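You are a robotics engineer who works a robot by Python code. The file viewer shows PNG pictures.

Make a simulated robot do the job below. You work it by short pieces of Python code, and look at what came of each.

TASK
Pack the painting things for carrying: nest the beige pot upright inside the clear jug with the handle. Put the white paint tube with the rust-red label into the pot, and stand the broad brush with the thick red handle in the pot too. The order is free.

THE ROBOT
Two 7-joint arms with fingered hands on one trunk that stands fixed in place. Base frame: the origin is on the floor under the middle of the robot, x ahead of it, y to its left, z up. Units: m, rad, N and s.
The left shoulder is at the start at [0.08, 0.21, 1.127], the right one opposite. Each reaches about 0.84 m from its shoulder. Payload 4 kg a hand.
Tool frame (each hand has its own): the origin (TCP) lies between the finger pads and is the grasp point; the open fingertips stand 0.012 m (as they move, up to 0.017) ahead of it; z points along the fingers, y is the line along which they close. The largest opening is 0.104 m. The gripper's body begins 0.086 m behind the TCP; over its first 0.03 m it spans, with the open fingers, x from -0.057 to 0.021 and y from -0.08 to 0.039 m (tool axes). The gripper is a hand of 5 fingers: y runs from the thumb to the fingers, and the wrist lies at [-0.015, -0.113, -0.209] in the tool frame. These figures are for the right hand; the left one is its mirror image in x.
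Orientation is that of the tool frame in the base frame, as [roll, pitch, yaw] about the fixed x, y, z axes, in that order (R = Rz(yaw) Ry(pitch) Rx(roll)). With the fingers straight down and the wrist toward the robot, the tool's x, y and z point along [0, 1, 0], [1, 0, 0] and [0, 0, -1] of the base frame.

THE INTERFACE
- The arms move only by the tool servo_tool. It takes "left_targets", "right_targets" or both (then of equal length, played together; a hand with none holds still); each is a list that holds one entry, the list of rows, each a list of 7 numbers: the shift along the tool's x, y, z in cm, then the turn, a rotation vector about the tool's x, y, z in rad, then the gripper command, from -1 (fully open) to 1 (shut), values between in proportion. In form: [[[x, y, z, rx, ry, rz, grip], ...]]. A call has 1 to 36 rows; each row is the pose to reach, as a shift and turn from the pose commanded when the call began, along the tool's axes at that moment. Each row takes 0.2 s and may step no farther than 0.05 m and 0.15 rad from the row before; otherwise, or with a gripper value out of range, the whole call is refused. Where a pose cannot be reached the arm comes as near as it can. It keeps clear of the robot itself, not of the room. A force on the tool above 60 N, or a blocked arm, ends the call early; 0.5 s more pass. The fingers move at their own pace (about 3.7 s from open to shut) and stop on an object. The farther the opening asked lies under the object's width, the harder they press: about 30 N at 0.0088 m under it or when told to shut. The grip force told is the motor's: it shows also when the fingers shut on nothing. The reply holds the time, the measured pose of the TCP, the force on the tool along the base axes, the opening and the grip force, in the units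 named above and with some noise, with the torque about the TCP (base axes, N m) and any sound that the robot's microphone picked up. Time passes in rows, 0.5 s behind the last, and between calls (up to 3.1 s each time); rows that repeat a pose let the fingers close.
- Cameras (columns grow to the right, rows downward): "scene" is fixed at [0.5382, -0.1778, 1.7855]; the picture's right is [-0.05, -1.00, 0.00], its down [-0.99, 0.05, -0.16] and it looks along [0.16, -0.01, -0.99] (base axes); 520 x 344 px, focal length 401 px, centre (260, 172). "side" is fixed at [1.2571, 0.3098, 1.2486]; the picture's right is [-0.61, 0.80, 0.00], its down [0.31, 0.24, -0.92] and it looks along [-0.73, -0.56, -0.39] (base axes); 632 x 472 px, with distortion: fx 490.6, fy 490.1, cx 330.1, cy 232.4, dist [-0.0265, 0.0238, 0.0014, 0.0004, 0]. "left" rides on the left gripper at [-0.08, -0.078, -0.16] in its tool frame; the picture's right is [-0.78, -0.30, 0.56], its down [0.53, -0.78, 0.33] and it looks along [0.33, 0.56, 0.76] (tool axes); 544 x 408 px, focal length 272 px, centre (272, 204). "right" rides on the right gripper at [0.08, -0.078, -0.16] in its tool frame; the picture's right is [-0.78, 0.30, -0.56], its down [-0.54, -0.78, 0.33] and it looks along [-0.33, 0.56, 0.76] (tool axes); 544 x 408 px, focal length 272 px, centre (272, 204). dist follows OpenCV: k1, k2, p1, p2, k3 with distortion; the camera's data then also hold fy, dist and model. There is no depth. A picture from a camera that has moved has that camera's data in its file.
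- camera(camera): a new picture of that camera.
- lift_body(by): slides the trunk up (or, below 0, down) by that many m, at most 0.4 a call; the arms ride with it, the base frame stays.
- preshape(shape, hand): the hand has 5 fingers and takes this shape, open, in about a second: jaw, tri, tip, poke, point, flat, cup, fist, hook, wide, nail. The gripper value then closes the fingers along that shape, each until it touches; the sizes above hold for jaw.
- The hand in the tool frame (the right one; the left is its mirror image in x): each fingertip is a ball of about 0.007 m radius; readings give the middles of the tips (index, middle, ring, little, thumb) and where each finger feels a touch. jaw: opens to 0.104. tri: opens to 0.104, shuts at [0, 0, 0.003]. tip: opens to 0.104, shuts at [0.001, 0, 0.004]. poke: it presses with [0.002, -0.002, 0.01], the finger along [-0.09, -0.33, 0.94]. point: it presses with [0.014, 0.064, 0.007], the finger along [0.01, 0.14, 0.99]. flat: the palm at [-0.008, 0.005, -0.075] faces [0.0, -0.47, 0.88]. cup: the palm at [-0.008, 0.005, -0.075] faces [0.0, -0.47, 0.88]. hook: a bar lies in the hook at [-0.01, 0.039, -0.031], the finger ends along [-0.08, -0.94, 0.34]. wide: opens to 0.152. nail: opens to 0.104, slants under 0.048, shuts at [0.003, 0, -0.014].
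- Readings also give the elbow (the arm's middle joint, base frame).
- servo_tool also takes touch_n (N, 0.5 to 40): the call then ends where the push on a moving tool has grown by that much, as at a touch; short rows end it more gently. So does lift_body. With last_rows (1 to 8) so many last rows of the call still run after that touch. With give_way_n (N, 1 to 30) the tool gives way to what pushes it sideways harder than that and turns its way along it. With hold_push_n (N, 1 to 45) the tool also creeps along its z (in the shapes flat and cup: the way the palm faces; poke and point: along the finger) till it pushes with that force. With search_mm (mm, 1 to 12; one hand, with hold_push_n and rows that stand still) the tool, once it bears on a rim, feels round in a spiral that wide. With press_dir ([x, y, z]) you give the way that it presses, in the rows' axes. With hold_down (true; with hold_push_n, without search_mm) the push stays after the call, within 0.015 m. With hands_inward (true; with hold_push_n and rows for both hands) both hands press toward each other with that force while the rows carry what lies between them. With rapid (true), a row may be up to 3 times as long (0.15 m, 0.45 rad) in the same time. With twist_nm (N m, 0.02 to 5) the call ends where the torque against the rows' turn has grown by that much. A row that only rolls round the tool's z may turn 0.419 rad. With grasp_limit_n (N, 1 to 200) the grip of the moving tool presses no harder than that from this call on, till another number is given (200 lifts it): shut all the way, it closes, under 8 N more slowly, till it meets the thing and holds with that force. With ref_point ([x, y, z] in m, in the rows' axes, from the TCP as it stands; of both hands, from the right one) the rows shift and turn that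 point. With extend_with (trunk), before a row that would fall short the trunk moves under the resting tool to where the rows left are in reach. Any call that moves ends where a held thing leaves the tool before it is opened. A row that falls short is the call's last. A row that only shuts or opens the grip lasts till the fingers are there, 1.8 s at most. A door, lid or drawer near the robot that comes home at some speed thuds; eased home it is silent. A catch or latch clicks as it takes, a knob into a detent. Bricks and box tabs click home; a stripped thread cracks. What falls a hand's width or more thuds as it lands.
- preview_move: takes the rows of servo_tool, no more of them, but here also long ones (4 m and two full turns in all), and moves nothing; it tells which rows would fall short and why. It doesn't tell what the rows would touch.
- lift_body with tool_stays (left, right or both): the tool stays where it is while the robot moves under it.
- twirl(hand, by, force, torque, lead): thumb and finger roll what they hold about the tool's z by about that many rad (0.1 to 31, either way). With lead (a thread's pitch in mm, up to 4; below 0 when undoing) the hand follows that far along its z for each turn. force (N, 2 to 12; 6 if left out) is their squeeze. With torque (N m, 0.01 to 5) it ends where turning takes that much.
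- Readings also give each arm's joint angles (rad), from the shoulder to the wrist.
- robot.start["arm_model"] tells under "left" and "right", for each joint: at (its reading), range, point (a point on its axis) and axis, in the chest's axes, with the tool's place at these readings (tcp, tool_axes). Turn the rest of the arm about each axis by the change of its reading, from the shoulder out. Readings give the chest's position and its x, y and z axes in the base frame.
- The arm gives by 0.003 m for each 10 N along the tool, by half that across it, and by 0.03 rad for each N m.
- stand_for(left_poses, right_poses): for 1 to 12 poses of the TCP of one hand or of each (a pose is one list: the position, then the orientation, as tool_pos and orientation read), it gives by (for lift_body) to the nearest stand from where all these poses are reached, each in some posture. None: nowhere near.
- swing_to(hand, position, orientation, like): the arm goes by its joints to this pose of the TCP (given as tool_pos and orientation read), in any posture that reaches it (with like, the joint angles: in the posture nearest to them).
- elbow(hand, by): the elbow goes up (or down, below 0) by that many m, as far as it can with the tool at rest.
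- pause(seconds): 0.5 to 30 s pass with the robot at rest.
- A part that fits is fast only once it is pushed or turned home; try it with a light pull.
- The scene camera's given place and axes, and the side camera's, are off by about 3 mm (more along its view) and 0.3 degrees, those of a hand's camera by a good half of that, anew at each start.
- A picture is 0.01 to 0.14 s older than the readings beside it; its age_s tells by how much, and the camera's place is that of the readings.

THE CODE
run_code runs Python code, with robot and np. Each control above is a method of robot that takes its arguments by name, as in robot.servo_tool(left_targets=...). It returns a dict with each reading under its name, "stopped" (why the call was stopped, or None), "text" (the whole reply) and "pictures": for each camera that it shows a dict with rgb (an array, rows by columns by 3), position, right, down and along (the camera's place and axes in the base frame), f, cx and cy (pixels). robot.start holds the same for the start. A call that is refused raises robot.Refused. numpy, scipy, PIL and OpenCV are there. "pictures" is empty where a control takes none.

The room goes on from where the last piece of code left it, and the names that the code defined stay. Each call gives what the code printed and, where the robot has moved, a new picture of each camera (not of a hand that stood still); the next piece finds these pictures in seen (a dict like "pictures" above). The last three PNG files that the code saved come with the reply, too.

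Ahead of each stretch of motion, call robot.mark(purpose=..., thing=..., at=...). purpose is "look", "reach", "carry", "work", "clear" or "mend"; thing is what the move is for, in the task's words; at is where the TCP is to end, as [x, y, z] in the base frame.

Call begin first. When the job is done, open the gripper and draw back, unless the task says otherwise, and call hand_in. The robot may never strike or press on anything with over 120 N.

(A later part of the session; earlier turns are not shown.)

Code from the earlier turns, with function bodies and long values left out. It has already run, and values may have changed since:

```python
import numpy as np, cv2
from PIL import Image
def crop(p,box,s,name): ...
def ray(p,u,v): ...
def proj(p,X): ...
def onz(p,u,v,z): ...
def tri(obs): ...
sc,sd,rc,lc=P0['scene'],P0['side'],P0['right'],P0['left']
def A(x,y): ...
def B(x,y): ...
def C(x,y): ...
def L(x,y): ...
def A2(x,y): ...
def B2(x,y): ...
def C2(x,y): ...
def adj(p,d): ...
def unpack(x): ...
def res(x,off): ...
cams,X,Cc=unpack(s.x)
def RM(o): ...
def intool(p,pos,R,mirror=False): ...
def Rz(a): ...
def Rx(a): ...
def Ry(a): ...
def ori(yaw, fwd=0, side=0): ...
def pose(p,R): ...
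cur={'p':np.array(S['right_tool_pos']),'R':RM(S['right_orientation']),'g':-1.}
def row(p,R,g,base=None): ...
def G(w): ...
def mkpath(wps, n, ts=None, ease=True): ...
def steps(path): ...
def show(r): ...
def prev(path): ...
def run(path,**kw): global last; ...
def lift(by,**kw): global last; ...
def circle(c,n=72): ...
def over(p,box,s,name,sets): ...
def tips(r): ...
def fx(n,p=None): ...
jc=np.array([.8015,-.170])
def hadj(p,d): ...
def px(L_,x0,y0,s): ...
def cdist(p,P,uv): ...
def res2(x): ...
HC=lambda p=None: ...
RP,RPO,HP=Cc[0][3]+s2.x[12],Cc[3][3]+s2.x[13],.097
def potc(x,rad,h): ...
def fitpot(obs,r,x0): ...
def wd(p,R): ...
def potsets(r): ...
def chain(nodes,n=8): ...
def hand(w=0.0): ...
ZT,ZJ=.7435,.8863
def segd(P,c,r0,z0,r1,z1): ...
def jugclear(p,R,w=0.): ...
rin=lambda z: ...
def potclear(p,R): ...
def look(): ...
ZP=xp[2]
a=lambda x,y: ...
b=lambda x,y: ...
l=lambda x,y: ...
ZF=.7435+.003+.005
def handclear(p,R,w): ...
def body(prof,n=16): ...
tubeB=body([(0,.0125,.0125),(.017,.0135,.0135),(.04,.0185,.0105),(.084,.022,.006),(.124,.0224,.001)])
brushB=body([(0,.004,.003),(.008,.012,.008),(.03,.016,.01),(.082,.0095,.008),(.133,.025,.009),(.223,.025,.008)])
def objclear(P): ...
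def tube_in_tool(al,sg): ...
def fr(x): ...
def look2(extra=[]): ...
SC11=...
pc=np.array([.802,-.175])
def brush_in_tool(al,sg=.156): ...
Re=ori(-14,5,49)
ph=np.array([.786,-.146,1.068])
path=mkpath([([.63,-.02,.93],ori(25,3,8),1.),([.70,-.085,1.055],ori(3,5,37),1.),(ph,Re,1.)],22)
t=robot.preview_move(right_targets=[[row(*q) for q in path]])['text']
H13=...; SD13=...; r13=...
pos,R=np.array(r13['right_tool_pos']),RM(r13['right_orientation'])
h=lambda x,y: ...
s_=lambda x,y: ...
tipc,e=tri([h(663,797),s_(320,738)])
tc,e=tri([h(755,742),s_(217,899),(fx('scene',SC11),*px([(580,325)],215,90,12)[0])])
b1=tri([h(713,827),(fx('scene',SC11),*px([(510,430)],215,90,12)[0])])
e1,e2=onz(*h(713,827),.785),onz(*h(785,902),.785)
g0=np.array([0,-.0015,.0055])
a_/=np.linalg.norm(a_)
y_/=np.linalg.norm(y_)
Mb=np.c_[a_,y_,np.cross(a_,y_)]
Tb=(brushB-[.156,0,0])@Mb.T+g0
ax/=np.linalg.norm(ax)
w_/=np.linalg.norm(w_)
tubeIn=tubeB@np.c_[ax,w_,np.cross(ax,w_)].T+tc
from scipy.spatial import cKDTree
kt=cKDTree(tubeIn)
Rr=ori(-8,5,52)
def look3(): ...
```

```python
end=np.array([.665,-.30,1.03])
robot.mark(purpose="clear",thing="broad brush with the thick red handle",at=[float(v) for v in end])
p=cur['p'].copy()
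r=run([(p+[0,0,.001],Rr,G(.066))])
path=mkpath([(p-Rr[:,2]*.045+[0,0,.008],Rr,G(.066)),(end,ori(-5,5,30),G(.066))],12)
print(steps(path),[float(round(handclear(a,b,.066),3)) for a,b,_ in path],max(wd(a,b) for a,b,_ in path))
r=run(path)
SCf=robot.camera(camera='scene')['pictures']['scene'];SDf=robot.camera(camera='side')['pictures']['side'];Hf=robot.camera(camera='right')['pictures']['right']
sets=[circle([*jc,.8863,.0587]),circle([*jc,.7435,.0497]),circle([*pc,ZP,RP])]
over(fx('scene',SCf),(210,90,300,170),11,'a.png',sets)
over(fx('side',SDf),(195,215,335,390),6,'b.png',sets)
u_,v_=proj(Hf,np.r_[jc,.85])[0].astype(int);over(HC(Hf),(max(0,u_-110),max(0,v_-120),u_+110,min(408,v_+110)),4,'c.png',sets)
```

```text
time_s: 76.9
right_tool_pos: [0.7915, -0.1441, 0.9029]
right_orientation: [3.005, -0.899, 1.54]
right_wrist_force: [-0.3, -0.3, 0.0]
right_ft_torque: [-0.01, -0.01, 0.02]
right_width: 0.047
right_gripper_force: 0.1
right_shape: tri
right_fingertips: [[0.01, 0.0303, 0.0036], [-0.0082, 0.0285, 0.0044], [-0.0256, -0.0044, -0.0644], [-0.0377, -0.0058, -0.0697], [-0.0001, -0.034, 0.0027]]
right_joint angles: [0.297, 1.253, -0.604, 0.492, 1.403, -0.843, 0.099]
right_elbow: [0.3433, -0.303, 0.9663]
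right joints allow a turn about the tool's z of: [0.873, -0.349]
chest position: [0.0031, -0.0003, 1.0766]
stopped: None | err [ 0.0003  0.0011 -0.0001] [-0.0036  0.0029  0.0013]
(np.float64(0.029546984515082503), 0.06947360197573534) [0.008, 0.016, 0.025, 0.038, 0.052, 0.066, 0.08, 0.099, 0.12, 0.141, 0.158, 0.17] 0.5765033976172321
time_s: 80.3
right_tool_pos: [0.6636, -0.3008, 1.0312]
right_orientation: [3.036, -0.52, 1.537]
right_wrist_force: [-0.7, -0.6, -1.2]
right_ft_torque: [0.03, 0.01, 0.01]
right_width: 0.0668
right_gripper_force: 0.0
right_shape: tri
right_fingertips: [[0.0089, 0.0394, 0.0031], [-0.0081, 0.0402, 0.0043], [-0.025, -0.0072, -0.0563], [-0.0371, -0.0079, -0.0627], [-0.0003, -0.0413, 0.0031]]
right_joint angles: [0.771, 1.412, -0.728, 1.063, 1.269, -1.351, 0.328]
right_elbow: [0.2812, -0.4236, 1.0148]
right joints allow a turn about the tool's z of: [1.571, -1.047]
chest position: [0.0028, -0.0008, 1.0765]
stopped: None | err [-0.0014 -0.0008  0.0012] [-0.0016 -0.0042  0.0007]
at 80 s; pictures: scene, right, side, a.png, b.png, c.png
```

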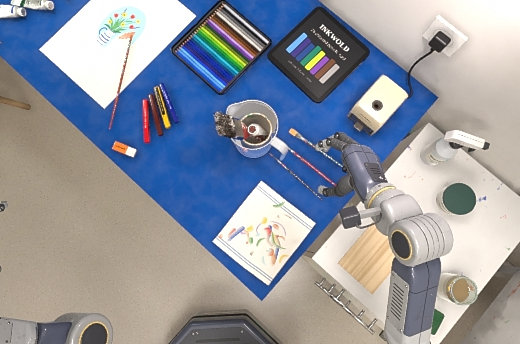

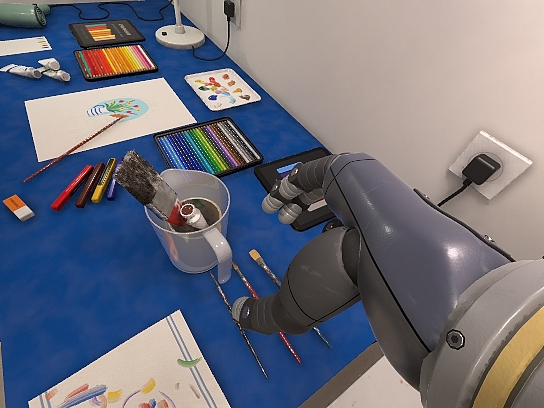

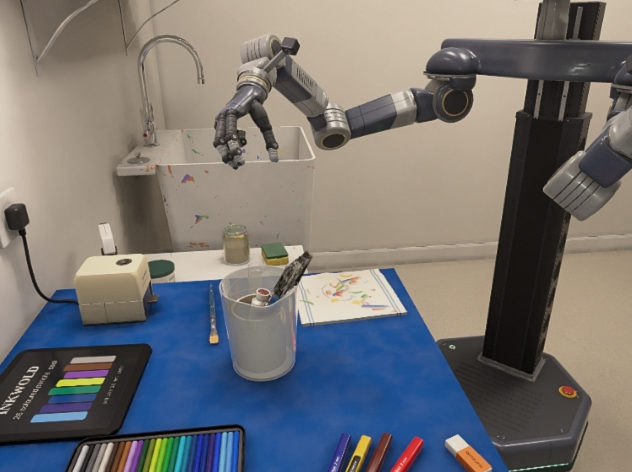

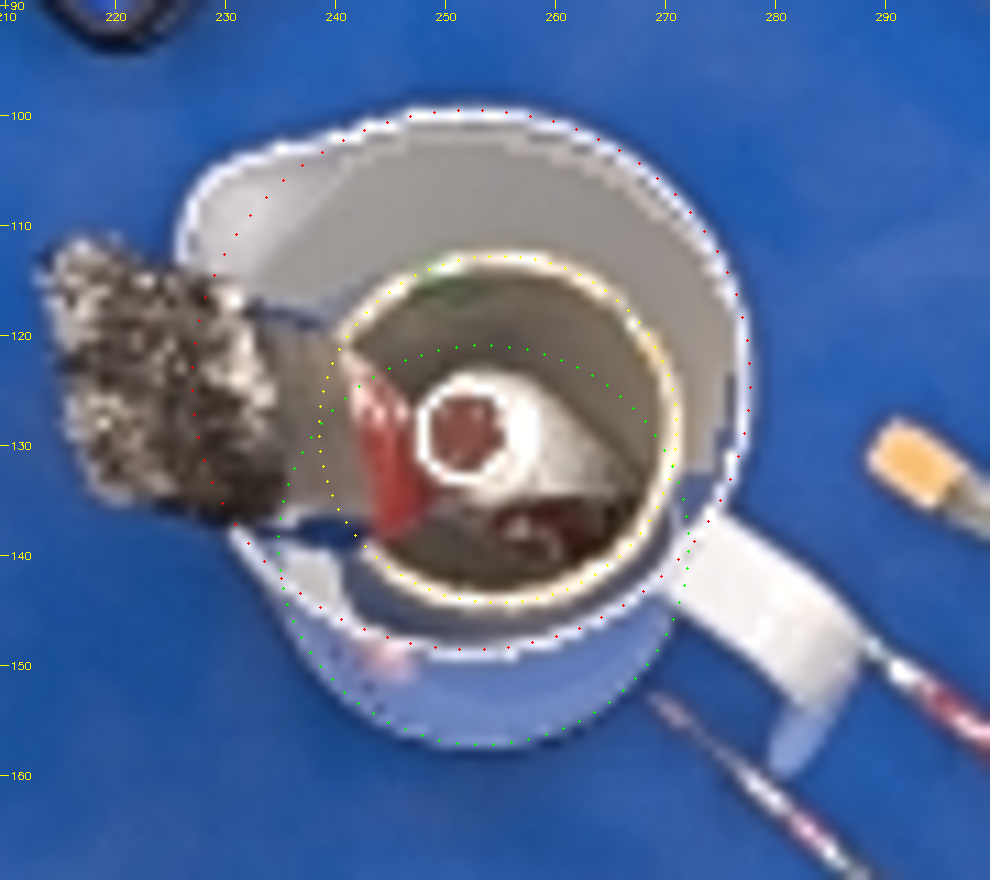

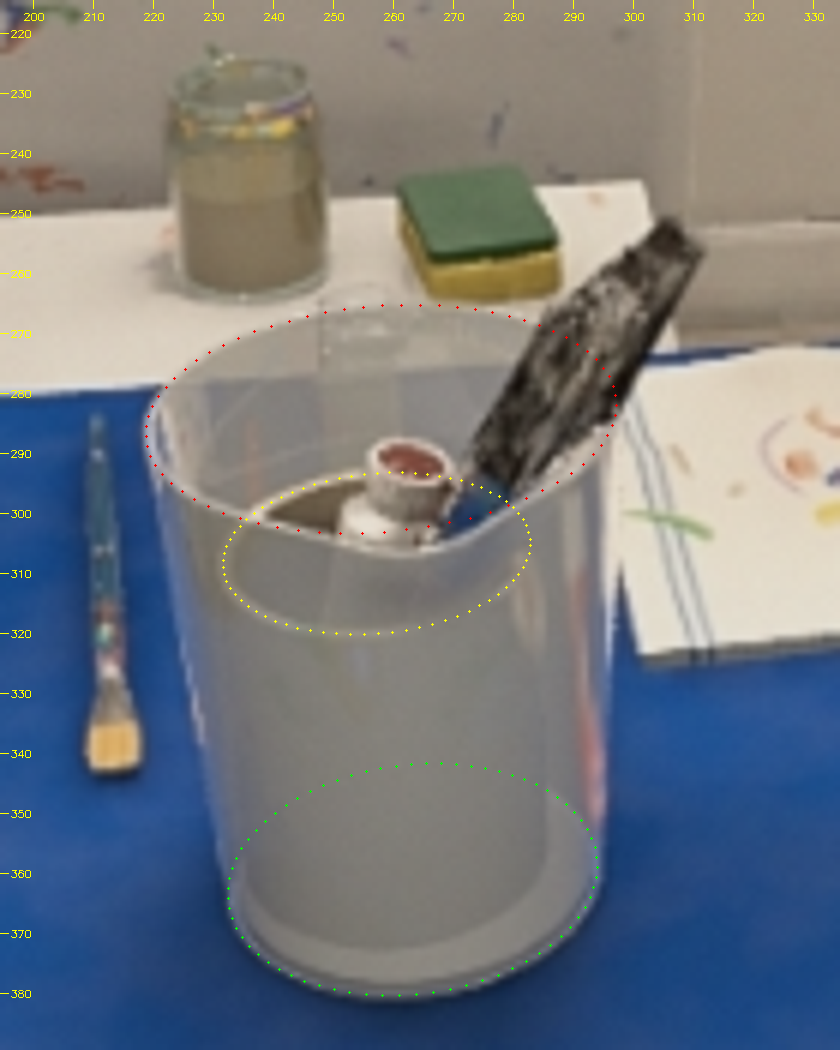

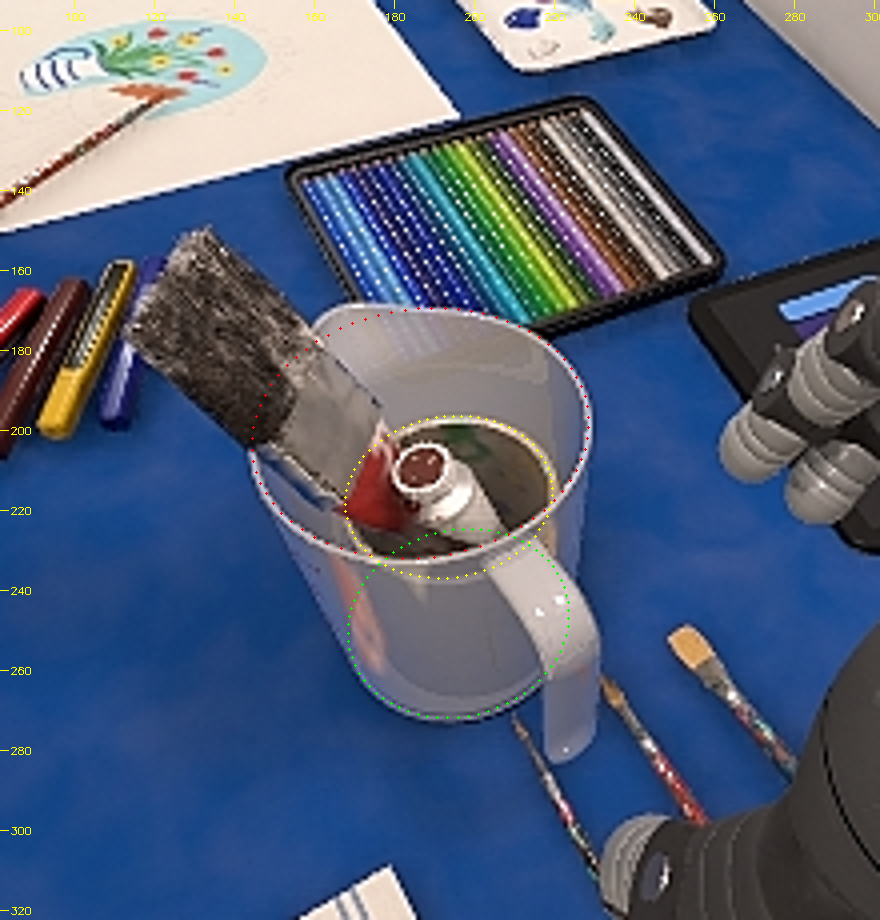

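```python
a=lambda x,y:(fx('scene',SCf),*px([(x,y)],210,90,11)[0]);b=lambda x,y:(fx('side',SDf),*px([(x,y)],195,215,6)[0]);h=lambda x,y:(HC(Hf),*px([(x,y)],max(0,u_-110),max(0,v_-120),4)[0])
top,e=tri([a(88,368),b(684,237),h(165,283)]);print('bristle end',top,e)
fe,e=tri([a(358,440),h(362,465)]);print('band/handle top face',fe,e)
tipw=onz(*a(600,530),.757);d=top-tipw;print('handle end',tipw,np.linalg.norm(d),np.degrees(np.arccos(d[2]/np.linalg.norm(d))))
print('cap',tri([a(464,432),b(411,459),h(421,467)]))
print('jug shift',np.linalg.norm(jc-Cc[2][:2]))
SCg=robot.camera(camera='scene')['pictures']['scene']
df=np.abs(SCg['rgb'].astype(int)-sc['rgb'].astype(int)).clip(0,85).astype(np.uint8)*3
Image.fromarray(np.vstack([SCg['rgb'],df])).resize((1040,1376)).save('a.png')
```

```text
bristle end [ 0.7846 -0.0943  0.9489] [array([-0.5,  1.9]), array([-5.4,  1. ]), array([-4.2, -1.3])]
band/handle top face [ 0.7963 -0.1441  0.8578] [array([-0.2,  0.3]), array([ 0.5, -0.3])]
handle end [ 0.8    -0.1981  0.757 ] 0.21872087091961442 28.68405809906871
cap (array([ 0.7941, -0.1686,  0.8691]), [array([0.4, 0.1]), array([0.1, 0.3]), array([-0.3, -0.4])])
jug shift 0.04270856051320826
at 80 s; pictures: a.png
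```

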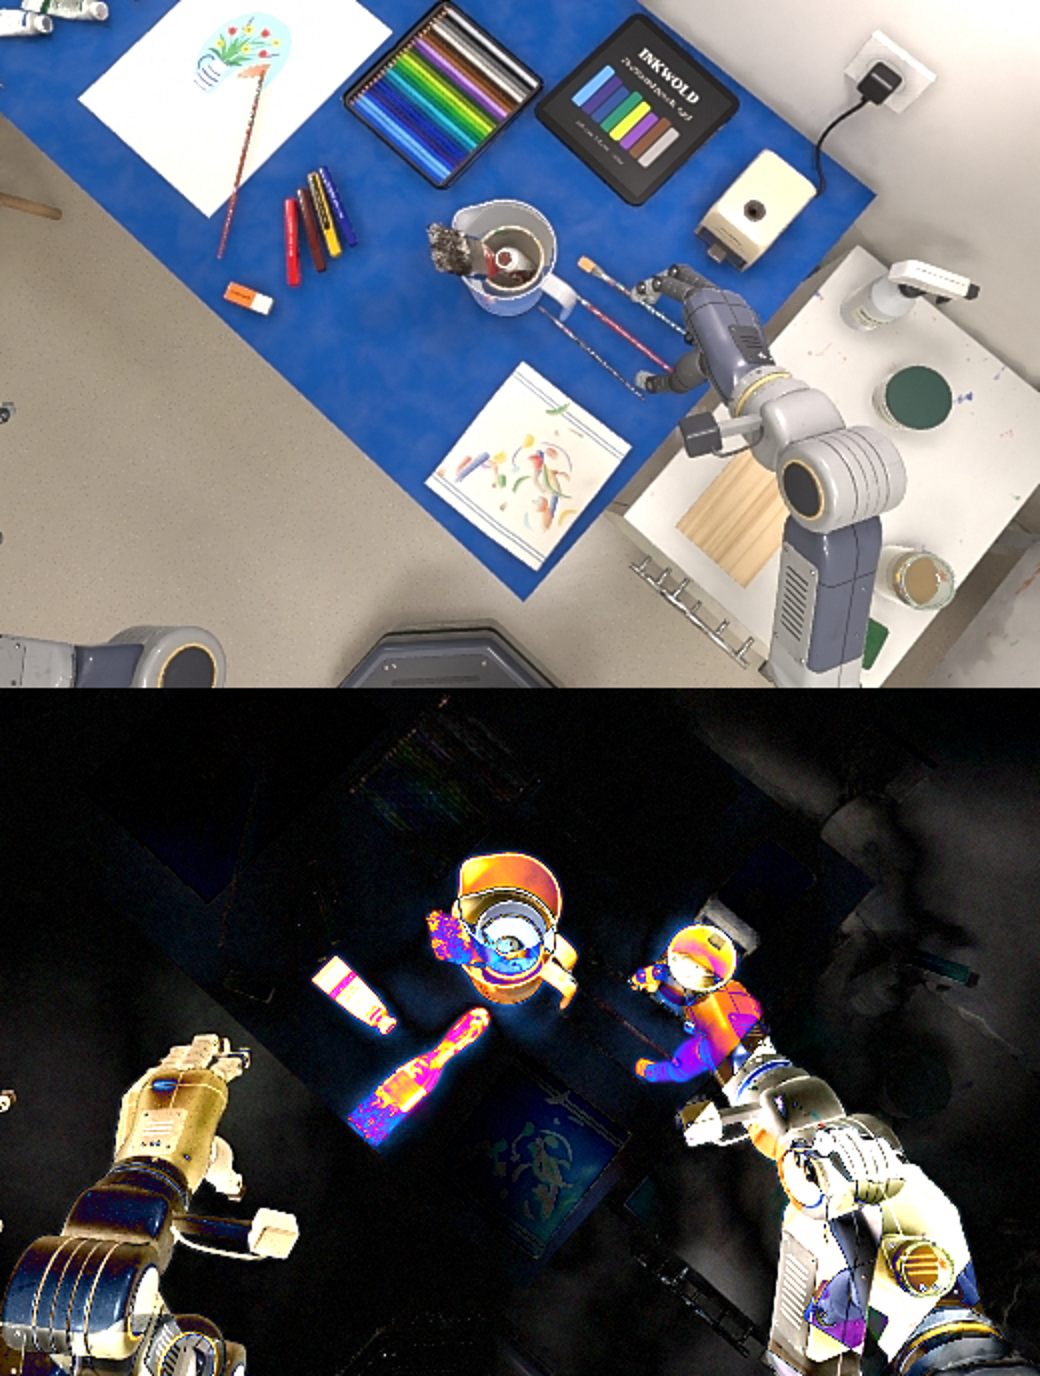

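Request:
hand_in()

```text
Handed in.
```

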